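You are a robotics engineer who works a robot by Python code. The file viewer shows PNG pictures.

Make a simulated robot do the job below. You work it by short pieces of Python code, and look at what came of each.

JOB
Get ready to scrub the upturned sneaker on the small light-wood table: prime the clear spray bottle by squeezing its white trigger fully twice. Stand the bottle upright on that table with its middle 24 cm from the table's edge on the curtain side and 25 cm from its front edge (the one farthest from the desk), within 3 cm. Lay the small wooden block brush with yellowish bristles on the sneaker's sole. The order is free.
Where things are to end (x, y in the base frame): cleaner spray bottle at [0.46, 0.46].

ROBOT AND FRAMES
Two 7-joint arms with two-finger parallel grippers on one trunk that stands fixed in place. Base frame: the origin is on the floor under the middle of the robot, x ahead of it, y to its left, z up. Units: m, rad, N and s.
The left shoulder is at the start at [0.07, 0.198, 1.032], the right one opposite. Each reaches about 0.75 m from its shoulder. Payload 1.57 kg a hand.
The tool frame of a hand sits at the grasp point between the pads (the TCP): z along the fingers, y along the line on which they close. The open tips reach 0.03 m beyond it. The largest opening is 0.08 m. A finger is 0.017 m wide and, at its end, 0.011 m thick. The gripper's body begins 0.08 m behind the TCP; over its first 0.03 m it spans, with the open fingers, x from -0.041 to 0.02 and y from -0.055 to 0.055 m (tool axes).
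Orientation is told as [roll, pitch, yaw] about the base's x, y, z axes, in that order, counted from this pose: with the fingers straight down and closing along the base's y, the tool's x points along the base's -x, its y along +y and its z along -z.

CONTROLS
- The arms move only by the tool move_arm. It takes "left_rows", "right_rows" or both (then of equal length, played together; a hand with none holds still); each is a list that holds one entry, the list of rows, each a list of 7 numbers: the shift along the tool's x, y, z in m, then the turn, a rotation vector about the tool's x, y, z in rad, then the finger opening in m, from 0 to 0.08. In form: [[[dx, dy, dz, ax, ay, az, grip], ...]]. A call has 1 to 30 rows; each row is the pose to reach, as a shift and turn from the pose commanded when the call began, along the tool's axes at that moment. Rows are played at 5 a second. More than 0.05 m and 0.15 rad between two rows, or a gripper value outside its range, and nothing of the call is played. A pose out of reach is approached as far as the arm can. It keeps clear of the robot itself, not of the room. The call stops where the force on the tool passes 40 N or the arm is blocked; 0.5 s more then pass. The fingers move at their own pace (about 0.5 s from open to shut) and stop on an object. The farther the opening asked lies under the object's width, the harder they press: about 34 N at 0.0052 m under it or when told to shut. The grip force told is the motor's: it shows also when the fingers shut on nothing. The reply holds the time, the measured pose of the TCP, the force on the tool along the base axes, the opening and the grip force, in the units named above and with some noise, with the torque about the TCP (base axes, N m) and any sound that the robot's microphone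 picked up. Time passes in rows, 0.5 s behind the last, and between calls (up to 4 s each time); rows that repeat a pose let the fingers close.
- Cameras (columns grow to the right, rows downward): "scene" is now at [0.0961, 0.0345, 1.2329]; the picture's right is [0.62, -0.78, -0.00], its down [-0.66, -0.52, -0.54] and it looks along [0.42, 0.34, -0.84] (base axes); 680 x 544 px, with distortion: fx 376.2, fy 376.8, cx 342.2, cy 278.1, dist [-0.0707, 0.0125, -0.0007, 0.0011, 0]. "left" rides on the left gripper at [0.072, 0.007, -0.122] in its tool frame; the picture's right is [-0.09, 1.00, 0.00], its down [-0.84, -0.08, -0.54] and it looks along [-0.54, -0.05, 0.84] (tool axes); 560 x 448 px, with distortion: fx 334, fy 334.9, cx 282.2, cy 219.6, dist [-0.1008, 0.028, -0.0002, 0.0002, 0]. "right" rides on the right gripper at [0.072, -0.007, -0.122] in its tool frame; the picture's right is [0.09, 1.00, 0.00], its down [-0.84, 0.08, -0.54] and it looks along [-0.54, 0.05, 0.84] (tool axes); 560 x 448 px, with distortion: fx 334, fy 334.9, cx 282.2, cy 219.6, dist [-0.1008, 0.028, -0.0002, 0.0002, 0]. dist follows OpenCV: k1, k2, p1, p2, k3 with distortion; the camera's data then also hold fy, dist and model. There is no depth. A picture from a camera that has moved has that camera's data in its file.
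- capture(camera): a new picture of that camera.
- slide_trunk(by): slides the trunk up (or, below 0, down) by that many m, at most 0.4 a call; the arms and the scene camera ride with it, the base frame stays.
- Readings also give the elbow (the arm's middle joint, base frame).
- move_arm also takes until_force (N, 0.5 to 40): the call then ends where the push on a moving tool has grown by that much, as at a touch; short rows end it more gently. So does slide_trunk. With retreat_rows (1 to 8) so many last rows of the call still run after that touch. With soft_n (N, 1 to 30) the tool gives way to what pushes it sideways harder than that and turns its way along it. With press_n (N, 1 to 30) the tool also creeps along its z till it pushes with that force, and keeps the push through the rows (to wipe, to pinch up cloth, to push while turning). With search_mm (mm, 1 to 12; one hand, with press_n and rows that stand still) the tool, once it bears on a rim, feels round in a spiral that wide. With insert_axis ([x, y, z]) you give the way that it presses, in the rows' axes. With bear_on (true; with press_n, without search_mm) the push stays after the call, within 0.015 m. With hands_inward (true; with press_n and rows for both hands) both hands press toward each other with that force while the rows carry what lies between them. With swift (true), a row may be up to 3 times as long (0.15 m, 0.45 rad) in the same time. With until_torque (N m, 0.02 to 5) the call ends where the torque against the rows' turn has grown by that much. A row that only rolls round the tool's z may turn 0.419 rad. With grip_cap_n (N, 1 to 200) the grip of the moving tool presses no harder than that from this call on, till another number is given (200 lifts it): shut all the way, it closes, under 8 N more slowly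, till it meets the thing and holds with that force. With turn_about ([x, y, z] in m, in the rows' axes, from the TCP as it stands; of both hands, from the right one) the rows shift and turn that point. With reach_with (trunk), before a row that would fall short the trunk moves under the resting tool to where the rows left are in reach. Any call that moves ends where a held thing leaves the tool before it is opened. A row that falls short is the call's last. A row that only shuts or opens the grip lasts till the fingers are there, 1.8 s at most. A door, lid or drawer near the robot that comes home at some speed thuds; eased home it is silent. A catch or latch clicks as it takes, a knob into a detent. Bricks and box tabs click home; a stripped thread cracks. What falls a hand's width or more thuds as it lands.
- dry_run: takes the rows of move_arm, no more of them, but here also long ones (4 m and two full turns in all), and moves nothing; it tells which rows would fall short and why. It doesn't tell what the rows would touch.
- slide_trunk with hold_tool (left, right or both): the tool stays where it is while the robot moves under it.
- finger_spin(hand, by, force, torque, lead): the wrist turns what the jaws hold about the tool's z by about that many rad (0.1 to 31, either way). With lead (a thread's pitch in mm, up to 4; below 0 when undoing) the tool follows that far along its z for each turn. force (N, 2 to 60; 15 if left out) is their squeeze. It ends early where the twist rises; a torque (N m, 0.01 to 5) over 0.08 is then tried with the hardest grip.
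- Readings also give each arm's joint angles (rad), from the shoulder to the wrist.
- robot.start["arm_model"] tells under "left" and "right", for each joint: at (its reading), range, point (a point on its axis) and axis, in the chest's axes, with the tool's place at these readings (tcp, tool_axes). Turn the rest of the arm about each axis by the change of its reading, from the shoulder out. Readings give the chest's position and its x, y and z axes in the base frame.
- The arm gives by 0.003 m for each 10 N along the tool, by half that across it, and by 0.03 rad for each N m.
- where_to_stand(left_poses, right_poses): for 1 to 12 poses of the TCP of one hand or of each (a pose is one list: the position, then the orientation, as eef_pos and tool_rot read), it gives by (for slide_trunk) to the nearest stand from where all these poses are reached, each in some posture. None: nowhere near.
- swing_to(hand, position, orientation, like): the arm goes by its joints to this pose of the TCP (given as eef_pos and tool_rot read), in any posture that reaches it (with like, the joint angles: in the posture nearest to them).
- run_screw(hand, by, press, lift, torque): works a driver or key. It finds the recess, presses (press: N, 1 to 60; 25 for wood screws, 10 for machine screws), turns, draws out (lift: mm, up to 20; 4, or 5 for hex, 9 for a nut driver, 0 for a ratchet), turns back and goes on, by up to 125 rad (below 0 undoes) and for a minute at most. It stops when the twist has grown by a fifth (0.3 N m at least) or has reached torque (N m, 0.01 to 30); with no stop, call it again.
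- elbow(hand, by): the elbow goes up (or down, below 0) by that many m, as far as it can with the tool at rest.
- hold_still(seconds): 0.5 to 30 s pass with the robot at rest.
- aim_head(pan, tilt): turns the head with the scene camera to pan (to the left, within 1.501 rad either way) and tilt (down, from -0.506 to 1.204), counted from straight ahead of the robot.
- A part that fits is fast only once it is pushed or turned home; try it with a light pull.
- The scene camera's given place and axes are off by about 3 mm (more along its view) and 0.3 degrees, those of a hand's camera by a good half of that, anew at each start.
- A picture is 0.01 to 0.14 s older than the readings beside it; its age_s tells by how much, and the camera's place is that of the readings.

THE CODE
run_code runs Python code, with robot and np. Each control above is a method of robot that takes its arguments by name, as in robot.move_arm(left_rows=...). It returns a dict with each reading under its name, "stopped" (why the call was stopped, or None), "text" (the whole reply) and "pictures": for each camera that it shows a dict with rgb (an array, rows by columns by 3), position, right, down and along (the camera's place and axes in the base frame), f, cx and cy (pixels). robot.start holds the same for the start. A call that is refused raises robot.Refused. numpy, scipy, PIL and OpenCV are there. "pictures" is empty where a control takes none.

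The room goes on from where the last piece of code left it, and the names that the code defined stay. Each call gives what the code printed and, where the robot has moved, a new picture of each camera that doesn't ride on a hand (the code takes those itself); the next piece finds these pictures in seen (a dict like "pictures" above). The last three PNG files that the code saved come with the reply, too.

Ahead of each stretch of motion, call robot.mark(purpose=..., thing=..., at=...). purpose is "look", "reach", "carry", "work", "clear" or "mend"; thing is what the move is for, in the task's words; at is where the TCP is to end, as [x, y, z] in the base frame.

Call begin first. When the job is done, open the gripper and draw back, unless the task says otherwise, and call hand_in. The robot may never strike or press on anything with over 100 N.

Request:
begin()

```text
The code runs in /workdir/runs/start0.
clock: 0.0
left_eef_pos: [0.3197, 0.3523, 0.9953]
left_tool_rot: [0.005, -0.002, 0.002]
left_ft_force: [-0.3, 0.3, -0.1]
left_ft_torque: [0.0, 0.02, 0.02]
left_grip_width: 0.0798
left_finger_force: 0.1
left_joint angles: [0.51, 1.979, -0.051, 2.154, 2.154, -1.756, 0.524]
left_elbow: [0.0473, 0.4261, 1.1316]
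right_eef_pos: [0.4899, 0.0455, 0.9505]
right_tool_rot: [0.0, -0.002, 0.0]
right_ft_force: [-0.7, 0.0, -0.5]
right_ft_torque: [0.04, 0.04, -0.01]
right_grip_width: 0.0801
right_finger_force: 0.1
right_joint angles: [1.562, -0.07, -1.108, 1.152, 1.363, -1.995, 1.176]
right_elbow: [0.319, -0.1543, 1.0424]
trunk travel left (down, up): [-0.605, 0.335]
chest position: [-0.0068, -0.0074, 1.0357]
chest axes: [[1.0, 0.0004, 0.0064], [-0.0004, 1.0, 0.0069], [-0.0064, -0.0069, 1.0]]
head pan, tilt: [0.672, 1.012]
at 0 s; pictures: scene
```

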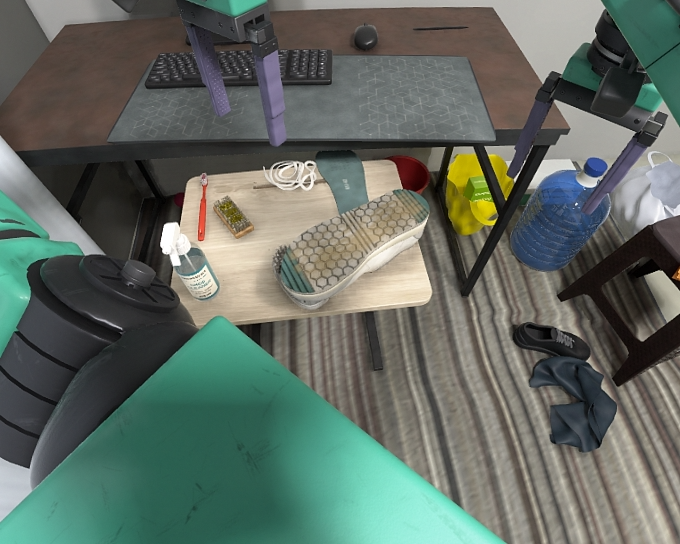

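```python
import numpy as np, cv2, json
from PIL import Image
print(robot.start.keys())
print(robot.start['arm_model'])
P0={}
for c in ['scene','left','right']:
    r=robot.capture(camera=c)
    p=r['pictures'][c]; P0[c]=p
    print(c,{k:v for k,v in p.items() if k!='rgb'})
Image.fromarray(P0['scene']['rgb']).crop((140,120,460,350)).resize((1440,1035),Image.LANCZOS).save('s.png')
Image.fromarray(P0['left']['rgb']).resize((1120,896),Image.LANCZOS).save('l.png')
Image.fromarray(P0['right']['rgb']).resize((1120,896),Image.LANCZOS).save('r.png')
```

```text
dict_keys(['stopped', 'text', 'clock', 'left_eef_pos', 'left_tool_rot', 'left_ft_force', 'left_ft_torque', 'left_grip_width', 'left_finger_force', 'left_joint angles', 'left_elbow', 'right_eef_pos', 'right_tool_rot', 'right_ft_force', 'right_ft_torque', 'right_grip_width', 'right_finger_force', 'right_joint angles', 'right_elbow', 'trunk travel left (down, up)', 'chest position', 'chest axes', 'head pan, tilt', 'pictures', 'arm_model'])
{'left': {'at': [0.50981, 1.97938, -0.05061, 2.15443, 2.15321, -1.7565, 0.52325], 'range': [[-1.15192, 2.96706], [-0.40143, 2.56563], [-2.56563, 2.56563], [0.03491, 2.51327], [-2.86234, 2.86234], [-2.00713, 2.00713], [-3.00197, 3.00197]], 'point': [[0.0766, 0.1406, -0.0049], [0.0766, 0.2054, -0.0053], [0.0622, 0.2744, 0.0203], [0.0536, 0.4359, 0.0923], [0.1408, 0.4131, 0.1234], [0.3351, 0.3683, 0.1574], [0.3344, 0.3677, 0.1024]], 'axis': [[0.0, -1.0, 0.0069], [0.8759, 0.0033, 0.4825], [0.1917, -0.92, -0.3417], [0.3979, 0.3911, -0.8299], [-0.8543, 0.4876, -0.1798], [-0.4981, -0.867, 0.0154], [0.0119, 0.0109, 0.9999]], 'slides': [False, False, False, False, False, False, False], 'tcp': [0.3326, 0.366, -0.0526], 'tool_axes': [[-0.9999, -0.0016, 0.0119], [-0.0018, 0.9999, -0.0109], [-0.0119,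 -0.0109, -0.9999]]}, 'right': {'at': [1.56277, -0.07051, -1.10863, 1.15157, 1.36275, -1.99456, 1.17618], 'range': [[-1.15192, 2.96706], [-0.40143, 2.56563], [-2.56563, 2.56563], [0.03491, 2.51327], [-2.86234, 2.86234], [-2.00713, 2.00713], [-3.00197, 3.00197]], 'point': [[0.0766, -0.1265, -0.003], [0.0766, -0.1913, -0.0026], [0.1513, -0.186, -0.0037], [0.3242, -0.1488, 0.0059], [0.3825, -0.0799, 0.0367], [0.5042, 0.0623, 0.1134], [0.5037, 0.0615, 0.0584]], 'axis': [[0.0, -1.0, 0.0069], [-0.0145, -0.0069, -0.9999], [0.9974, 0.0703, -0.0149], [0.0444, -0.4387, 0.8976], [0.3543, 0.8469, 0.3964], [0.9231, -0.3846, -0.0035], [-0.0094, -0.0136, -0.9999]], 'slides': [False, False, False, False, False, False, False], 'tcp': [0.5022, 0.0594, -0.0966], 'tool_axes': [[-1.0, 0.0001, 0.0094], [0.0, 0.9999, -0.0136], [-0.0094, -0.0136, -0.9999]]}}
scene {'position': array([0.0961, 0.0345, 1.2329]), 'right': array([ 0.6226, -0.7826, -0.0014]), 'down': array([-0.6602, -0.5242, -0.5379]), 'along': array([ 0.4202,  0.3358, -0.843 ]), 'f': 376.2, 'cx': 342.2, 'cy': 278.1, 'fy': 376.8, 'dist': array([-0.0707,  0.0125, -0.0007,  0.0011,  0.    ]), 'model': 'radial', 'age_s': 0.029}
left {'position': array([0.2483, 0.3603, 1.1173]), 'right': array([0.0899, 0.9959, 0.0037]), 'down': array([ 0.8357, -0.0775,  0.5437]), 'along': array([ 0.5418, -0.0459, -0.8392]), 'f': 334.0, 'cx': 282.2, 'cy': 219.6, 'fy': 334.9, 'dist': array([-0.1008,  0.028 , -0.0002,  0.0002,  0.    ]), 'model': 'radial', 'age_s': 0.018}
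right {'position': array([0.417 , 0.0399, 1.0721]), 'right': array([-0.0936,  0.9956, -0.0021]), 'down': array([0.8341, 0.0795, 0.5459]), 'along': array([ 0.5437,  0.0493, -0.8379]), 'f': 334.0, 'cx': 282.2, 'cy': 219.6, 'fy': 334.9, 'dist': array([-0.1008,  0.028 , -0.0002,  0.0002,  0.    ]), 'model': 'radial', 'age_s': 0.021}
at 0 s; pictures: s.png, l.png, r.png
```

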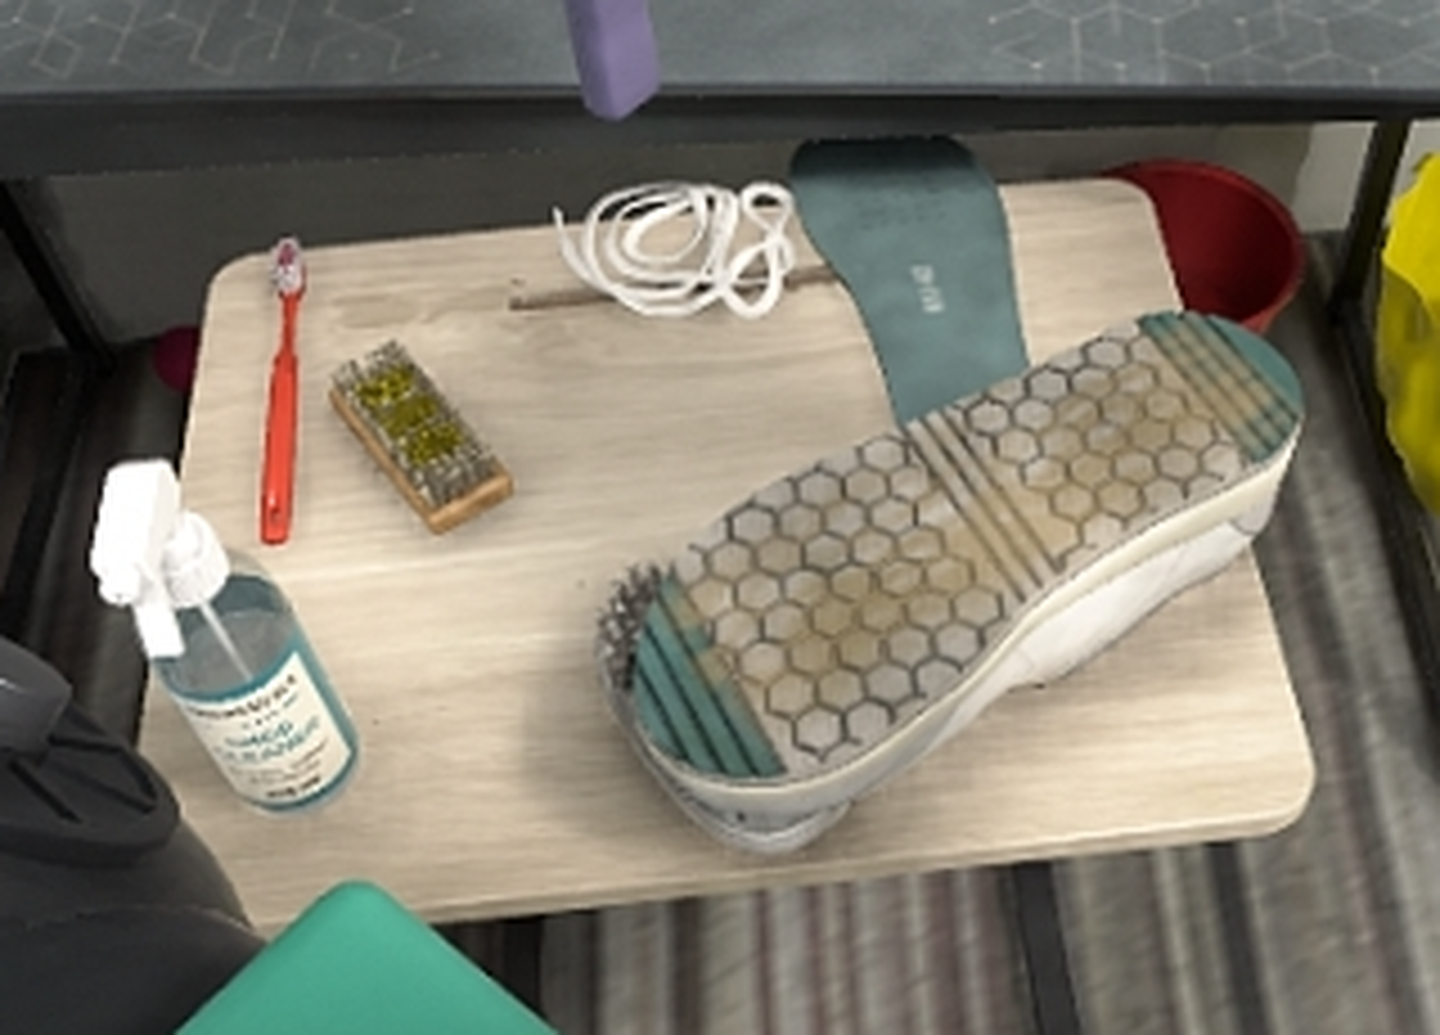

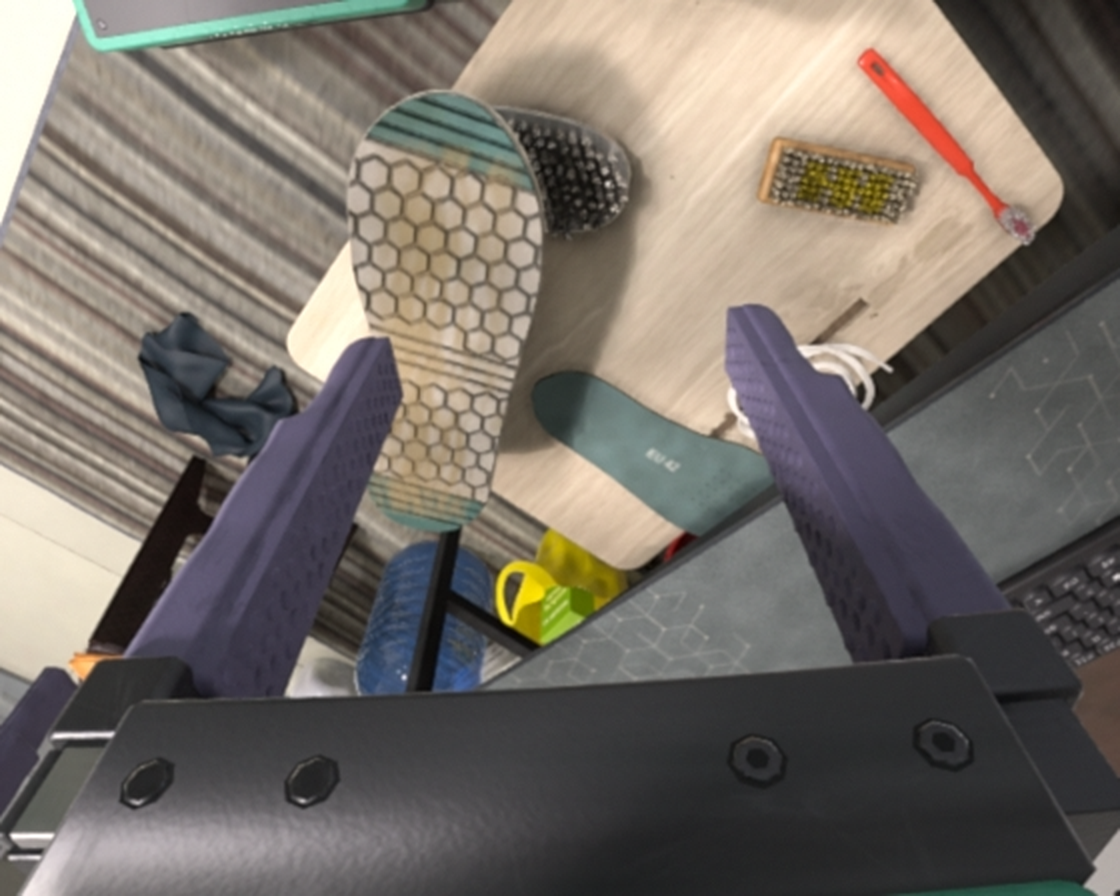

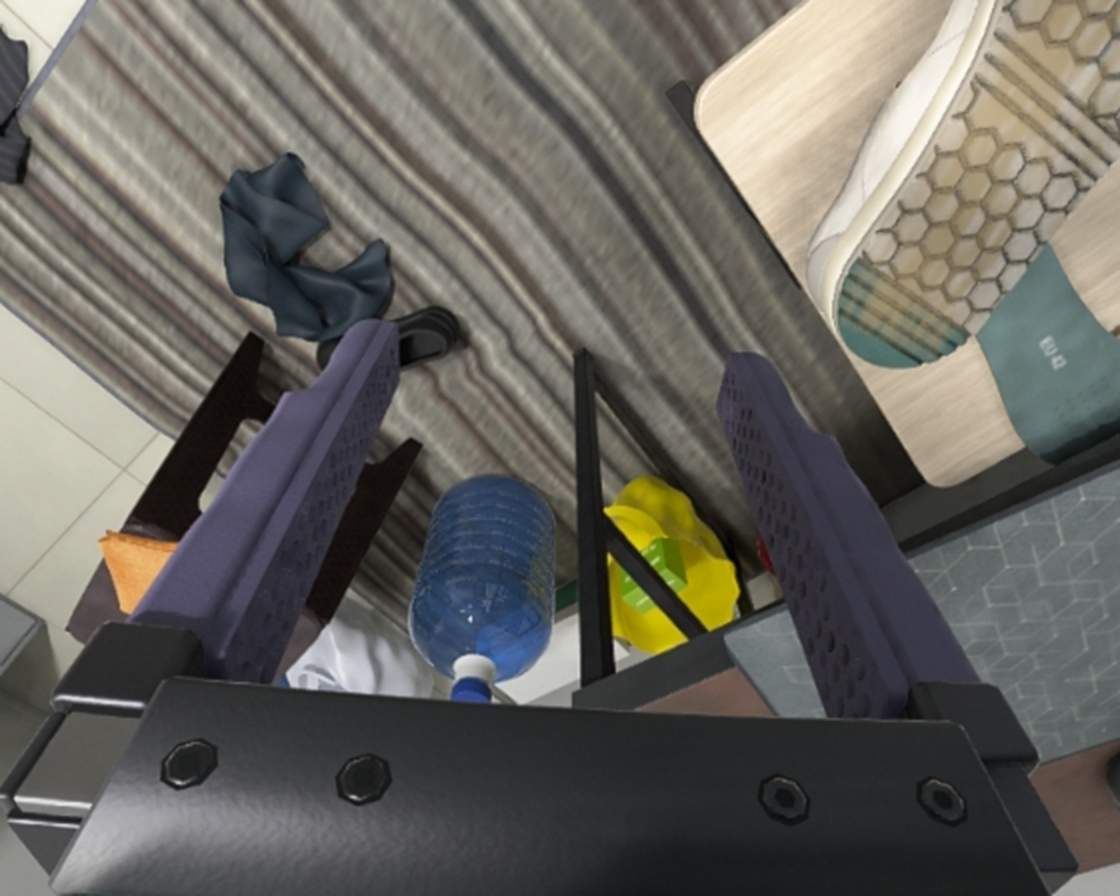

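```python
from scipy.spatial.transform import Rotation as Rot
np.set_printoptions(precision=4,suppress=True,linewidth=150)
def KD(p): return np.array([[p['f'],0,p['cx']],[0,p.get('fy',p['f']),p['cy']],[0,0,1.]]),np.array(p.get('dist',[0]*5),float)
def ray(p,uv):
    K,D=KD(p)
    n=cv2.undistortPointsIter(np.array([[uv]],float),K,D,None,None,(3,100,1e-9))[0,0]
    d=n[0]*np.array(p['right'])+n[1]*np.array(p['down'])+np.array(p['along'])
    return np.array(p['position']),d/np.linalg.norm(d)
def onz(p,uv,z):
    o,d=ray(p,uv); return o+d*(z-o[2])/d[2]
def proj(p,X):
    K,D=KD(p); X=np.atleast_2d(X)-np.array(p['position'])
    M=np.array([p['right'],p['down'],p['along']])
    return cv2.projectPoints((X@M.T).astype(float),np.zeros(3),np.zeros(3),K,D)[0][:,0]
def tri(*obs):
    A=np.zeros((3,3));b=np.zeros(3);R=[]
    for p,uv in obs:
        o,d=ray(p,uv);M=np.eye(3)-np.outer(d,d);A+=M;b+=M@o;R.append((o,M))
    X=np.linalg.solve(A,b)
    return X,[round(float(np.linalg.norm(M@(X-o))),4) for o,M in R]
from PIL import ImageDraw
def crop(p,box,s,fn,pts=None,grid=10):
    x0,y0,x1,y1=box
    im=Image.fromarray(p['rgb']).crop(box).resize((int((x1-x0)*s),int((y1-y0)*s)),Image.BICUBIC)
    d=ImageDraw.Draw(im)
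    if grid:
        for x in range((x0//grid+1)*grid,x1,grid):
            X=(x-x0+.5)*s; d.line([(X,0),(X,8)],fill='red'); d.text((X-8,10),str(x),fill='red')
        for y in range((y0//grid+1)*grid,y1,grid):
            Y=(y-y0+.5)*s; d.line([(0,Y),(8,Y)],fill='red'); d.text((10,Y-5),str(y),fill='red')
    if pts is not None:
        for u,v in pts:
            X=(u-x0+.5)*s;Y=(v-y0+.5)*s; d.ellipse([X-1.5,Y-1.5,X+1.5,Y+1.5],fill='red')
    im.save(fn)
S,L,R_=P0['scene'],P0['left'],P0['right']
s=lambda x,y:(140+x/4.5-.5,120+y/4.5-.5)
h=lambda x,y:(x/2-.5,y/2-.5)
print('tb end',tri((S,s(274,540)),(L,h(867,53))))
print('tb head',tri((S,s(287,265)),(L,h(1017,225))))
print('EU42',tri((S,s(927,288)),(L,h(663,460)),(R_,h(1052,353))))
print('slot end',tri((S,s(511,303)),(L,h(865,301))))
print('brush c',tri((S,s(405,412)),(L,h(843,188))))
print('brush corner',tri((S,s(437,522)),(L,h(776,140))))
print('spot',tri((S,s(581,583)),(L,h(670,177))))
crop(S,(150,205,240,315),10,'s.png')
crop(S,(260,175,440,320),7,'s2.png')
crop(L,(160,30,330,280),5,'l.png')
```

```text
tb end (array([0.2815, 0.5507, 0.645 ]), [0.0027, 0.0027])
tb head (array([0.3955, 0.6715, 0.6561]), [0.0014, 0.0014])
EU42 (array([0.5846, 0.4163, 0.6445]), [0.003, 0.0025, 0.0009])
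slot end (array([0.4503, 0.5711, 0.6468]), [0.002, 0.002])
brush c (array([0.3571, 0.5332, 0.6752]), [0.001, 0.001])
brush corner (array([0.3297, 0.4921, 0.6546]), [0.0029, 0.0029])
spot (array([0.3496, 0.4236, 0.6458]), [0.0024, 0.0024])
at 0 s; pictures: s.png, s2.png, l.png
```

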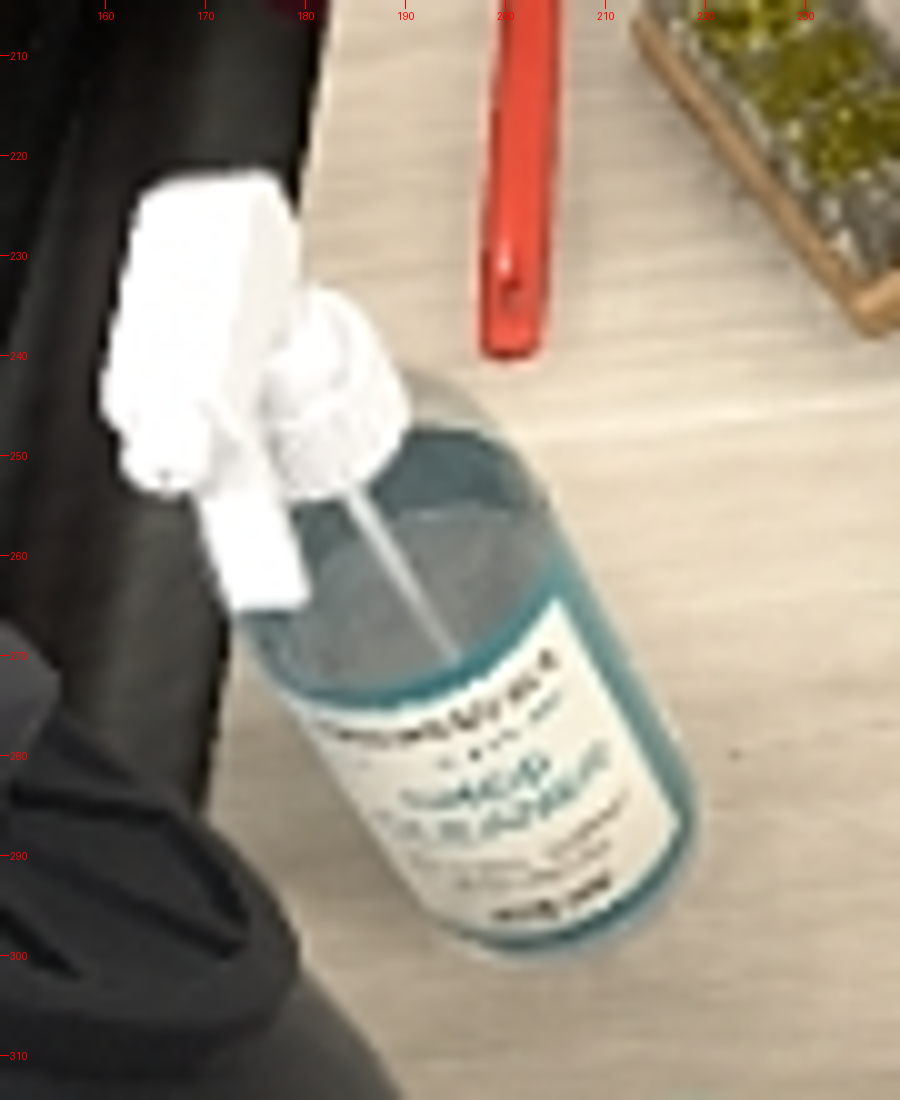

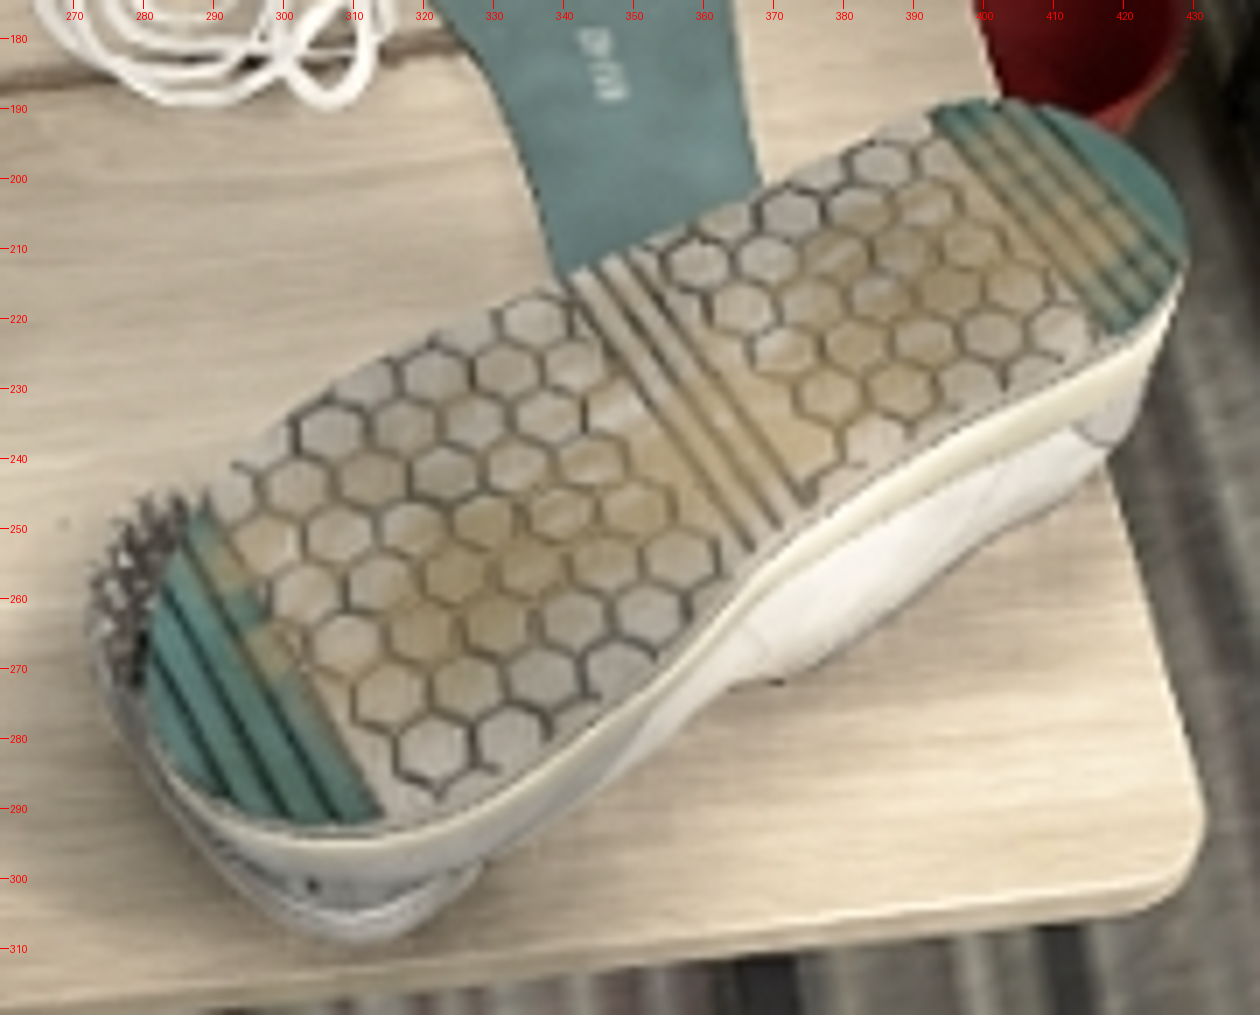

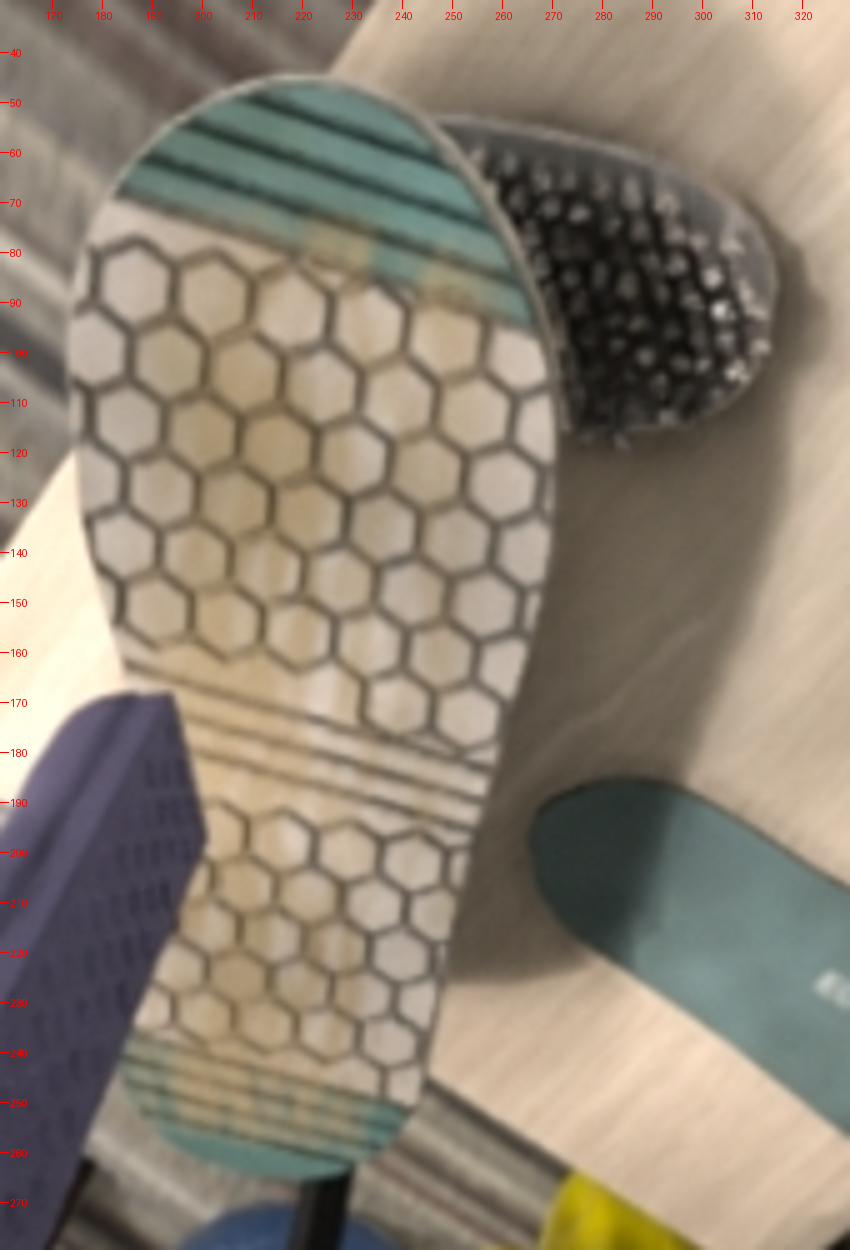

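```python
a=lambda x,y:(260+x/7-.5,175+y/7-.5)
b=lambda x,y:(160+x/5-.5,30+y/5-.5)
prs=[((432,752),(137,283)),((510,735),(97,348)),((385,700),(212,293)),((345,648),(290,308)),((303,597),(367,323)),((267,545),(445,338)),((330,432),(502,484)),((535,320),(467,717)),((680,558),(157,607)),((697,265),(412,862)),((878,165),(387,1040)),((380,812),(118,195)),((205,500),(530,328)),((935,118),(415,1107)),((530,570),(232,497))]
pts=[]
for p1,p2 in prs:
    X,e=tri((S,a(*p1)),(L,b(*p2)));print(X,e);pts.append(X)
pts=np.array(pts)
co=np.linalg.lstsq(np.c_[pts[:,:2],np.ones(len(pts))],pts[:,2],rcond=None)[0];print(co)
zt=0.643
for n,uv in dict(l1=s(210,290),l2=s(140,720),b1=s(260,255),b2=s(1110,180),r1=s(1155,210),r2=s(1310,750),f1=s(1260,825),f2=s(410,912)).items():
    print(n,onz(S,uv,zt))
c=lambda x,y:(150+x/10-.5,205+y/10-.5)
for q in [(470,935),(560,965),(640,930),(690,870),(697,810)]: print('base',onz(S,c(*q),zt))
# ortho view
def ortho(p,z,x0,x1,y0,y1,res=0.0008):
    xs=np.arange(x1,x0,-res);ys=np.arange(y1,y0,-res)
    G=np.stack(np.meshgrid(xs,ys,indexing='ij'),-1);G=np.concatenate([G,np.full(G.shape[:2]+(1,),z)],-1)
    uv=proj(p,G.reshape(-1,3)).reshape(G.shape[0],G.shape[1],2).astype(np.float32)
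    im=Image.fromarray(cv2.remap(p['rgb'],uv[...,0],uv[...,1],cv2.INTER_CUBIC));d=ImageDraw.Draw(im)
    for x in np.arange(np.ceil(x0*10)/10,x1,0.1):
        Y=(x1-x)/res;d.line([(0,Y),(im.size[0],Y)],fill='blue');d.text((2,Y),'x%.1f'%x,fill='red')
    for y in np.arange(np.ceil(y0*10)/10,y1,0.1):
        X=(y1-y)/res;d.line([(X,0),(X,im.size[1])],fill='blue');d.text((X,2),'y%.1f'%y,fill='red')
    return im
ortho(S,zt,0.0,0.85,0.0,0.85).save('s.png')
ortho(L,zt,0.0,0.85,0.0,0.85).save('l.png')
print('desk mat corner',tri((S,(494,140)),(R_,h(727,630))))
```

```text
[0.3124 0.2514 0.7425] [0.0027, 0.0027]
[0.325  0.2399 0.7446] [0.003, 0.003]
[0.3158 0.2677 0.7438] [0.0025, 0.0025]
[0.3208 0.284  0.7436] [0.0025, 0.0025]
[0.3253 0.3003 0.7442] [0.0023, 0.0023]
[0.3306 0.3166 0.7444] [0.0027, 0.0027]
[0.3631 0.3254 0.7471] [0.0025, 0.0025]
[0.4204 0.3096 0.746 ] [0.0028, 0.0028]
[0.3859 0.2395 0.7445] [0.0032, 0.0032]
[0.4599 0.2899 0.745 ] [0.0027, 0.0027]
[0.5156 0.2742 0.7449] [0.0029, 0.0029]
[0.2943 0.251  0.7411] [0.0027, 0.0027]
[0.3299 0.3354 0.7468] [0.0029, 0.0029]
[0.5464 0.2764 0.7362] [0.0029, 0.0029]
[0.3608 0.2634 0.7467] [0.0032, 0.0032]
[-0.0117  0.0353  0.7385]
l1 [0.3678 0.7026 0.643 ]
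l2 [0.1862 0.5211 0.643 ]
b1 [0.3999 0.7023 0.643 ]
b2 [0.7123 0.394  0.643 ]
r1 [0.7077 0.3627 0.643 ]
r2 [0.4775 0.1311 0.643 ]
f1 [0.4351 0.1285 0.643 ]
f2 [0.1977 0.3653 0.643 ]
base [0.1914 0.4506 0.643 ]
base [0.1977 0.4327 0.643 ]
base [0.2118 0.4268 0.643 ]
base [0.2261 0.4291 0.643 ]
base [0.2356 0.4379 0.643 ]
desk mat corner (array([0.7571, 0.183 , 0.77  ]), [0.0029, 0.0029])
at 0 s; pictures: s.png, l.png
```

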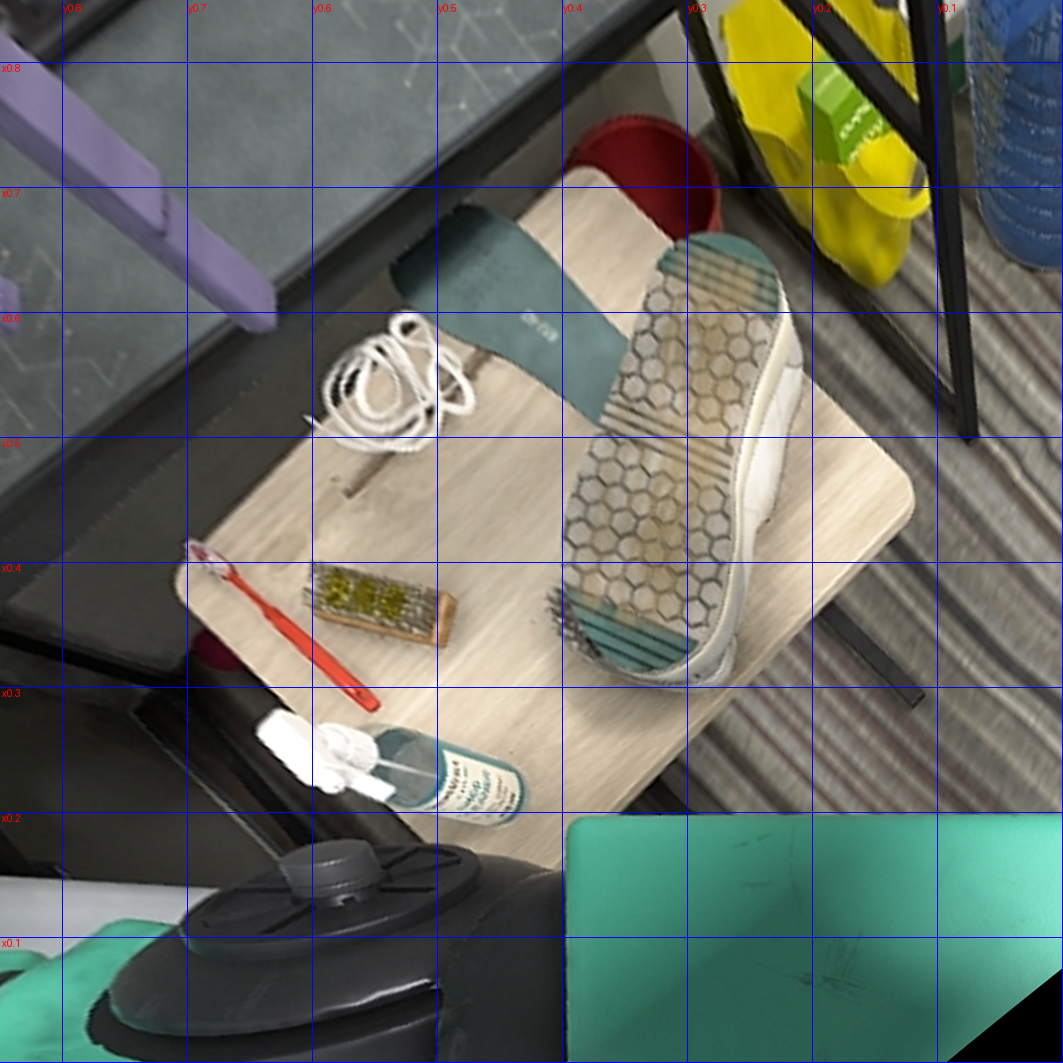

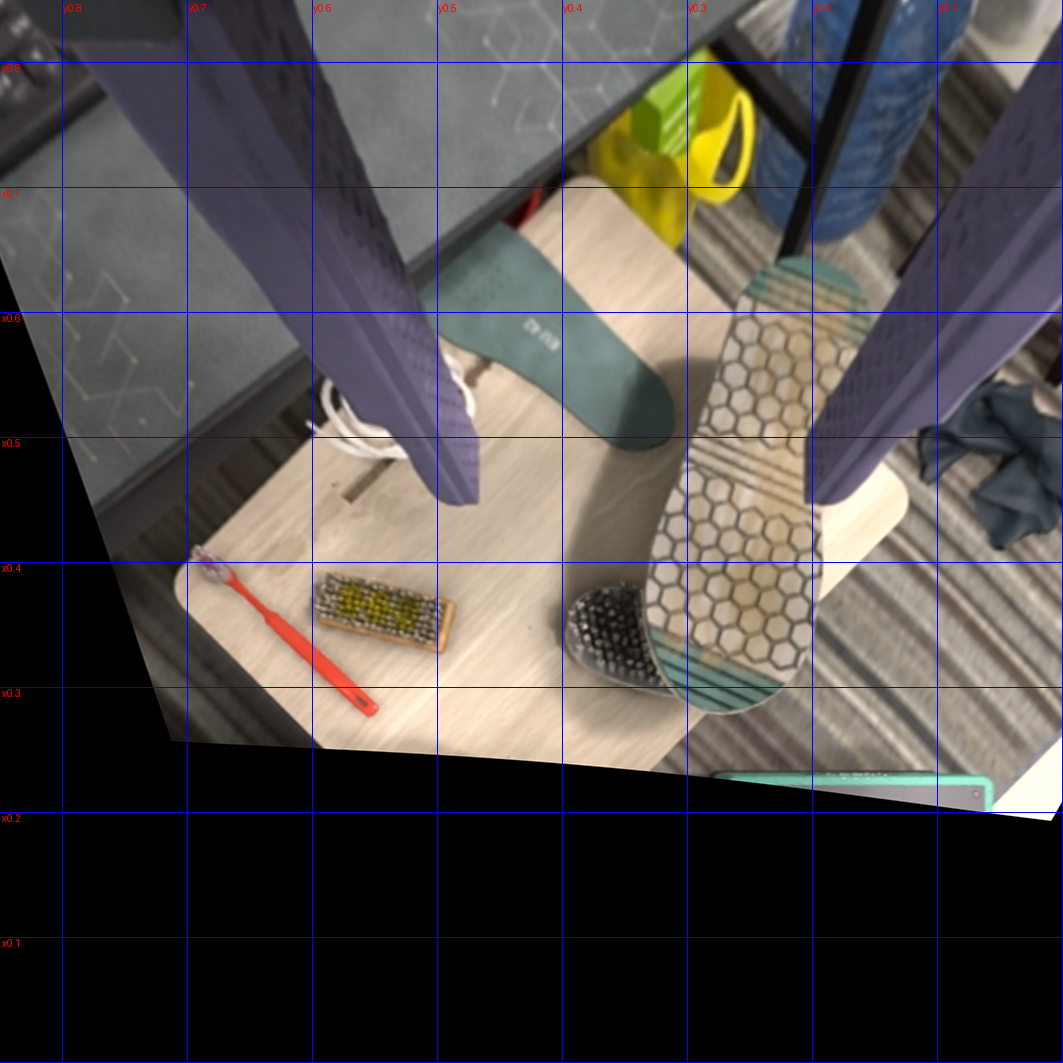

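```python
crop(S,(0,0,220,300),4,'s.png',grid=20)
crop(L,(365,55,475,125),10,'l.png')
crop(S,(205,188,262,245),16,'s2.png',grid=5)
R0=np.diag([-1.,1,-1])
def Rof(rpy): return Rot.from_euler('xyz',rpy).as_matrix()@R0
def rpyof(R): return Rot.from_matrix(R@R0.T).as_euler('xyz')
AM=robot.start['arm_model']
def fk(q,hand='left',st=None):
    st=st or robot.start
    m=AM[hand];Rr=np.eye(3);t=np.zeros(3);J=[];A=[]
    for i in range(7):
        p=np.array(m['point'][i]);ax=np.array(m['axis'][i]);ax/=np.linalg.norm(ax)
        J.append(Rr@p+t);A.append(Rr@ax)
        Ri=Rot.from_rotvec(ax*(q[i]-m['at'][i])).as_matrix()
        t=Rr@(p-Ri@p)+t;Rr=Rr@Ri
    C=np.array(st['chest axes']).T;c0=np.array(st['chest position'])
    return C@(Rr@np.array(m['tcp'])+t)+c0, C@Rr@np.array(m['tool_axes']).T, np.array(J)@C.T+c0
print(fk(robot.start['left_joint angles']))
def rows_for(p0,Ra,poses):
    return [[*map(float,Ra.T@(np.array(p)-p0)),*map(float,Rot.from_matrix(Ra.T@Rb).as_rotvec()),float(g)] for p,Rb,g in poses]
cur={'p':np.array(robot.start['left_eef_pos']),'R':Rof(robot.start['left_tool_rot']),'g':0.08}
rows=rows_for(cur['p'],cur['R'],[([0.335,0.45,0.89],Rof([0,0,1.0]),.07),([0.352,0.535,0.78],Rof([0,0,1.34]),.07),([0.352,0.535,0.677],Rof([0,0,1.34]),.07),([0.36,0.50,0.80],Rof([0,0,1.1]),.07),([0.39,0.28,0.82],Rof([0,0,-.2]),.07),([0.39,0.28,0.78],Rof([0,0,-.2]),.07)])
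print(robot.dry_run(left_rows=[rows])['text'])
for uv in [(20,152),(110,143),(300,142),(494,141),(566,130)]: print('desk',onz(S,uv,0.77))
```

```text
(array([0.3261, 0.3589, 0.9877]), array([[-1.    , -0.003 , -0.0054],
       [-0.003 ,  1.    , -0.0055],
       [ 0.0054, -0.0055, -1.    ]]), array([[0.0698, 0.1333, 1.0323],
       [0.0698, 0.1981, 1.0323],
       [0.0552, 0.2669, 1.0583],
       [0.0461, 0.4279, 1.1313],
       [0.1331, 0.405 , 1.1628],
       [0.3272, 0.3601, 1.1977],
       [0.3269, 0.3598, 1.1427]]))
every row is in reach
desk [0.1584 0.9116 0.77  ]
desk [0.2882 0.7783 0.77  ]
desk [0.5187 0.4752 0.77  ]
desk [0.7578 0.1843 0.77  ]
desk [0.8885 0.0846 0.77  ]
at 0 s; pictures: scene, s.png, l.png, s2.png
```

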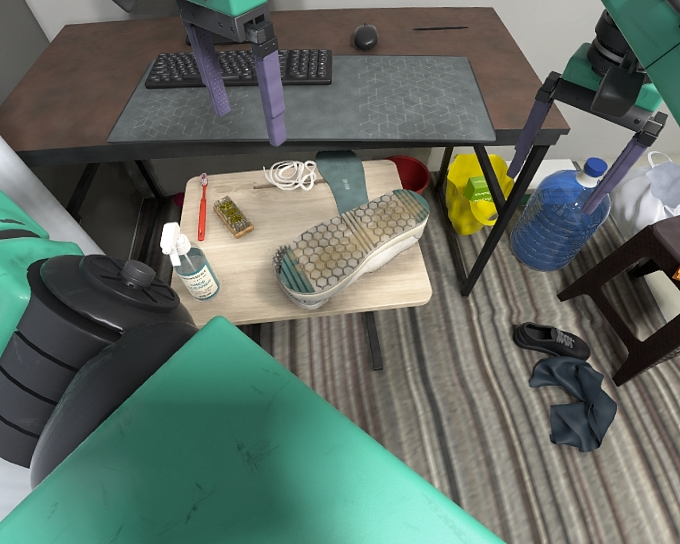

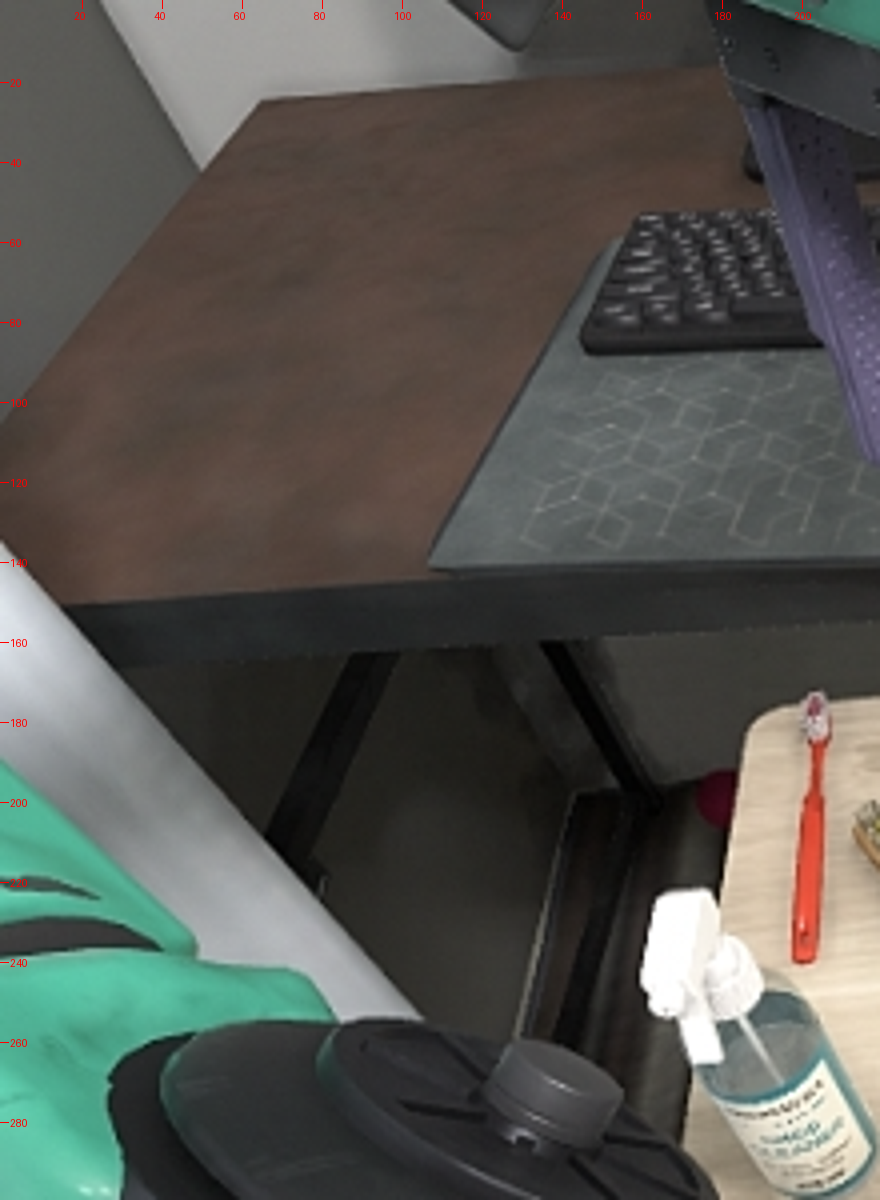

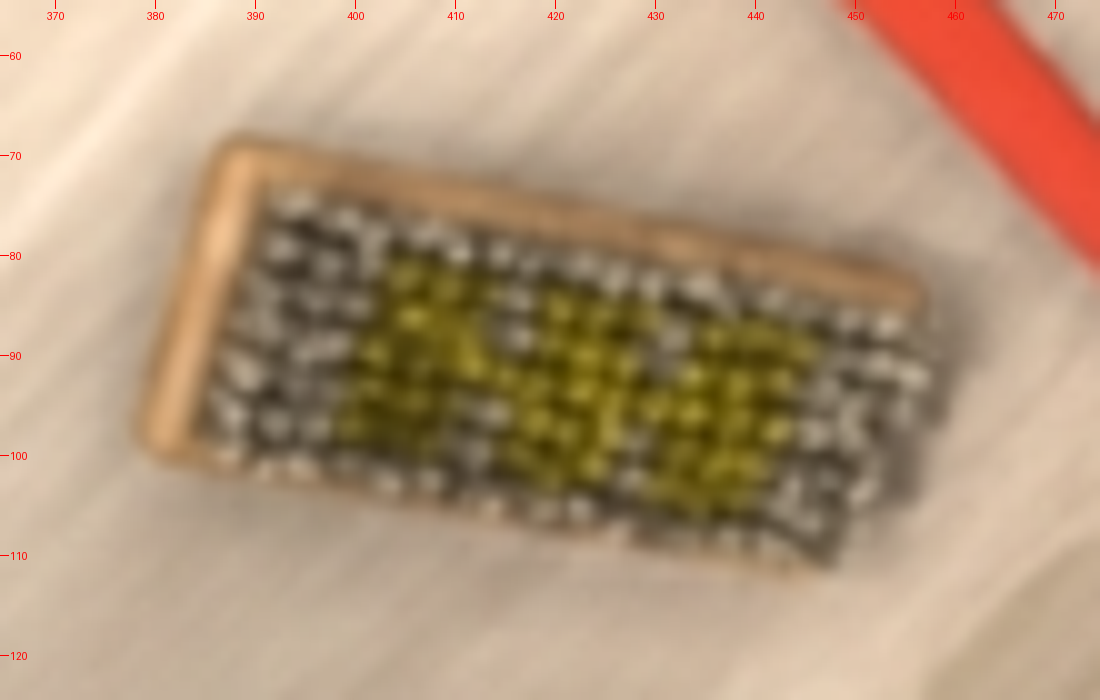

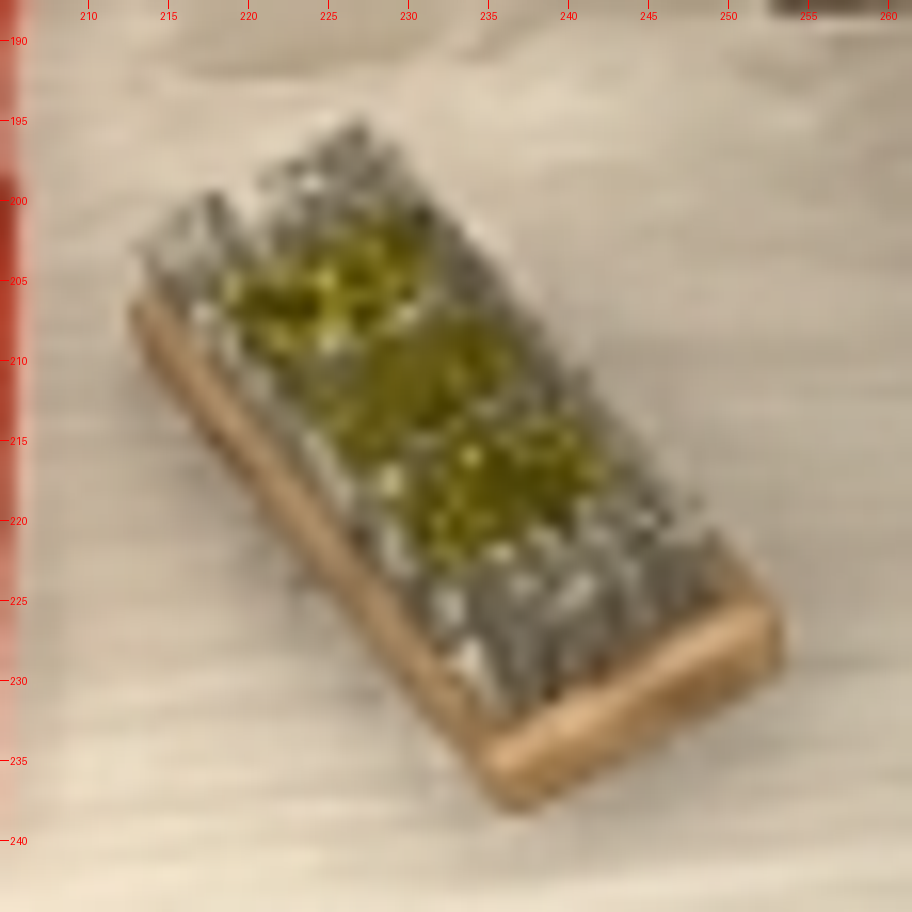

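```python
for z in [0.73,0.75,0.77]:
    A=np.array([onz(S,uv,z) for uv in [(107.5,141.5),(300,141),(494,140.5)]])
    B=np.array([onz(L,h(*uv),z) for uv in [(1118,285),(890,432),(645,578),(490,682)]])
    C=np.array([onz(R_,h(*uv),z) for uv in [(1118,468),(912,556),(727,628)]])
    d=A[2]-A[0];d/=np.linalg.norm(d);n=np.array([-d[1],d[0],0])
    print(z,n,A@n,B@n,C@n)
e=lambda x,y:(365+x/10-.5,55+y/10-.5)
f_=lambda x,y:(205+x/16-.5,188+y/16-.5)
for z in [0.65]:
    Q=np.array([onz(L,e(*uv),z) for uv in [(218,125),(930,270),(865,580),(130,462)]]);print(Q,Q.mean(0))
    Q=np.array([onz(S,f_(*uv),z) for uv in [(508,805),(122,315),(790,650)]]);print(Q)
# bottle head on vertical plane guesses
bc=np.array([0.214,0.452,0])
for ang in [-120,-130,-140]:
    u=np.array([np.cos(np.radians(ang)),np.sin(np.radians(ang)),0]);n=np.array([-u[1],u[0],0])
    out=[]
    for nm,q in dict(rear=(205,178),front=(140,385),noz=(165,477),tip=(270,605),ttop=(235,500),collar=(335,430)).items():
        o,d=ray(S,c(*q));X=o+d*((bc-o)@n)/(d@n);out.append((nm,round((X-bc)@u,3),round(X[2],3)))
    print(ang,out)
```

```text
0.73 [0.7872 0.6167 0.    ] [0.7649 0.7569 0.7649] [0.758  0.7531 0.7411 0.7462] [0.758  0.7554 0.7492]
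0.75 [0.7872 0.6167 0.    ] [0.7383 0.7306 0.7383] [0.7404 0.7358 0.7244 0.7292] [0.7343 0.7318 0.726 ]
0.77 [0.7872 0.6167 0.    ] [0.7118 0.7044 0.7118] [0.7228 0.7185 0.7077 0.7122] [0.7106 0.7083 0.7029]
[[0.3246 0.4929 0.65  ]
 [0.3493 0.5928 0.65  ]
 [0.3917 0.5904 0.65  ]
 [0.368  0.4832 0.65  ]] [0.3584 0.5398 0.65  ]
[[0.3298 0.4907 0.65  ]
 [0.3544 0.5932 0.65  ]
 [0.3692 0.481  0.65  ]]
-120 [('rear', np.float64(-0.021), np.float64(0.808)), ('front', np.float64(0.064), np.float64(0.857)), ('noz', np.float64(0.076), np.float64(0.853)), ('tip', np.float64(0.068), np.float64(0.813)), ('ttop', np.float64(0.055), np.float64(0.822)), ('collar', np.float64(-0.012), np.float64(0.755))]
-130 [('rear', np.float64(-0.012), np.float64(0.816)), ('front', np.float64(0.041), np.float64(0.833)), ('noz', np.float64(0.049), np.float64(0.823)), ('tip', np.float64(0.043), np.float64(0.784)), ('ttop', np.float64(0.035), np.float64(0.798)), ('collar', np.float64(-0.007), np.float64(0.761))]
-140 [('rear', np.float64(-0.009), np.float64(0.82)), ('front', np.float64(0.03), np.float64(0.821)), ('noz', np.float64(0.037), np.float64(0.808)), ('tip', np.float64(0.033), np.float64(0.769)), ('ttop', np.float64(0.026), np.float64(0.787)), ('collar', np.float64(-0.005), np.float64(0.763))]
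at 0 s; pictures: none, as the robot has not moved
```

```python
from scipy.interpolate import PchipInterpolator
from scipy.spatial.transform import Slerp
cur={'p':np.array([0.3199,0.3523,0.9953]),'R':Rof([0,0,0]),'g':0.08}
def path(wps,v=0.035,w=0.12,n=None):
    P=np.array([cur['p']]+[np.array(x[0],float) for x in wps]);Rs=[cur['R']]+[x[1] for x in wps];G=[cur['g']]+[x[2] for x in wps]
    T=[0]
    for i in range(1,len(P)):
        T.append(T[-1]+max(np.linalg.norm(P[i]-P[i-1])/v,Rot.from_matrix(Rs[i-1].T@Rs[i]).magnitude()/w,0.3))
    T=np.array(T);N=n or max(2,int(np.ceil(T[-1]*1.15+0.5)))
    u=np.arange(1,N+1)/N; u=u-0.25*np.sin(2*np.pi*u)/(2*np.pi); t=np.clip(u*T[-1],0,T[-1])
    return list(zip(PchipInterpolator(T,P)(t),Slerp(T,Rot.from_matrix(Rs))(t).as_matrix(),np.interp(t,T,G)))
last=robot.start
def show(r):
    print('t',r['clock'],'stop',r['stopped'],'pos',r['left_eef_pos'],'rot',r['left_tool_rot'],'F',r['left_ft_force'],'T',r['left_ft_torque'],'w',r['left_grip_width'],'ff',r['left_finger_force'],'q',r['left_joint angles'],'el',r['left_elbow'])
    ex=[l for l in r['text'].split('\n') if not l.startswith(('left_','right_','clock','trunk','chest','head'))]
    if ex: print(ex)
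def play(poses,**kw):
    global last
    r=robot.move_arm(left_rows=[rows_for(cur['p'],cur['R'],poses)],**kw);last=r
    cur.update(p=np.array(poses[-1][0],float),R=poses[-1][1],g=poses[-1][2])
    if r['stopped']: cur['p']=np.array(r['left_eef_pos'])
    show(r);return r
def go(wps,v=0.035,w=0.12,n=None,**kw): return play(path(wps,v,w,n),**kw)
PICS={}
def pic(name,cam='left',fn=None):
    p=robot.capture(camera=cam)['pictures'][cam];PICS[name]=p
    im=Image.fromarray(p['rgb']);im.resize((im.size[0]*2,im.size[1]*2),Image.BICUBIC).save(fn or name+'.png');return p
Rb=Rof([0,0,1.335])
robot.mark(purpose='reach',thing='small wooden block brush',at=[0.358,0.539,0.677])
go([([0.33,0.43,0.90],Rb,0.07)])
A1=pic('A1')
```

```text
t 4.0 stop None pos [0.331, 0.4329, 0.8986] rot [0.003, -0.002, 1.337] F [1.0, 0.0, 0.0] T [0.02, -0.02, -0.02] w 0.0701 ff 0.1 q [0.393, 2.121, -0.447, 2.066, 2.03, -1.353, 1.55] el [0.0465, 0.4188, 1.1534]
["left joints allow a turn about the tool's z of: [4.538, -1.571]"]
at 4 s; pictures: scene, A1.png
```

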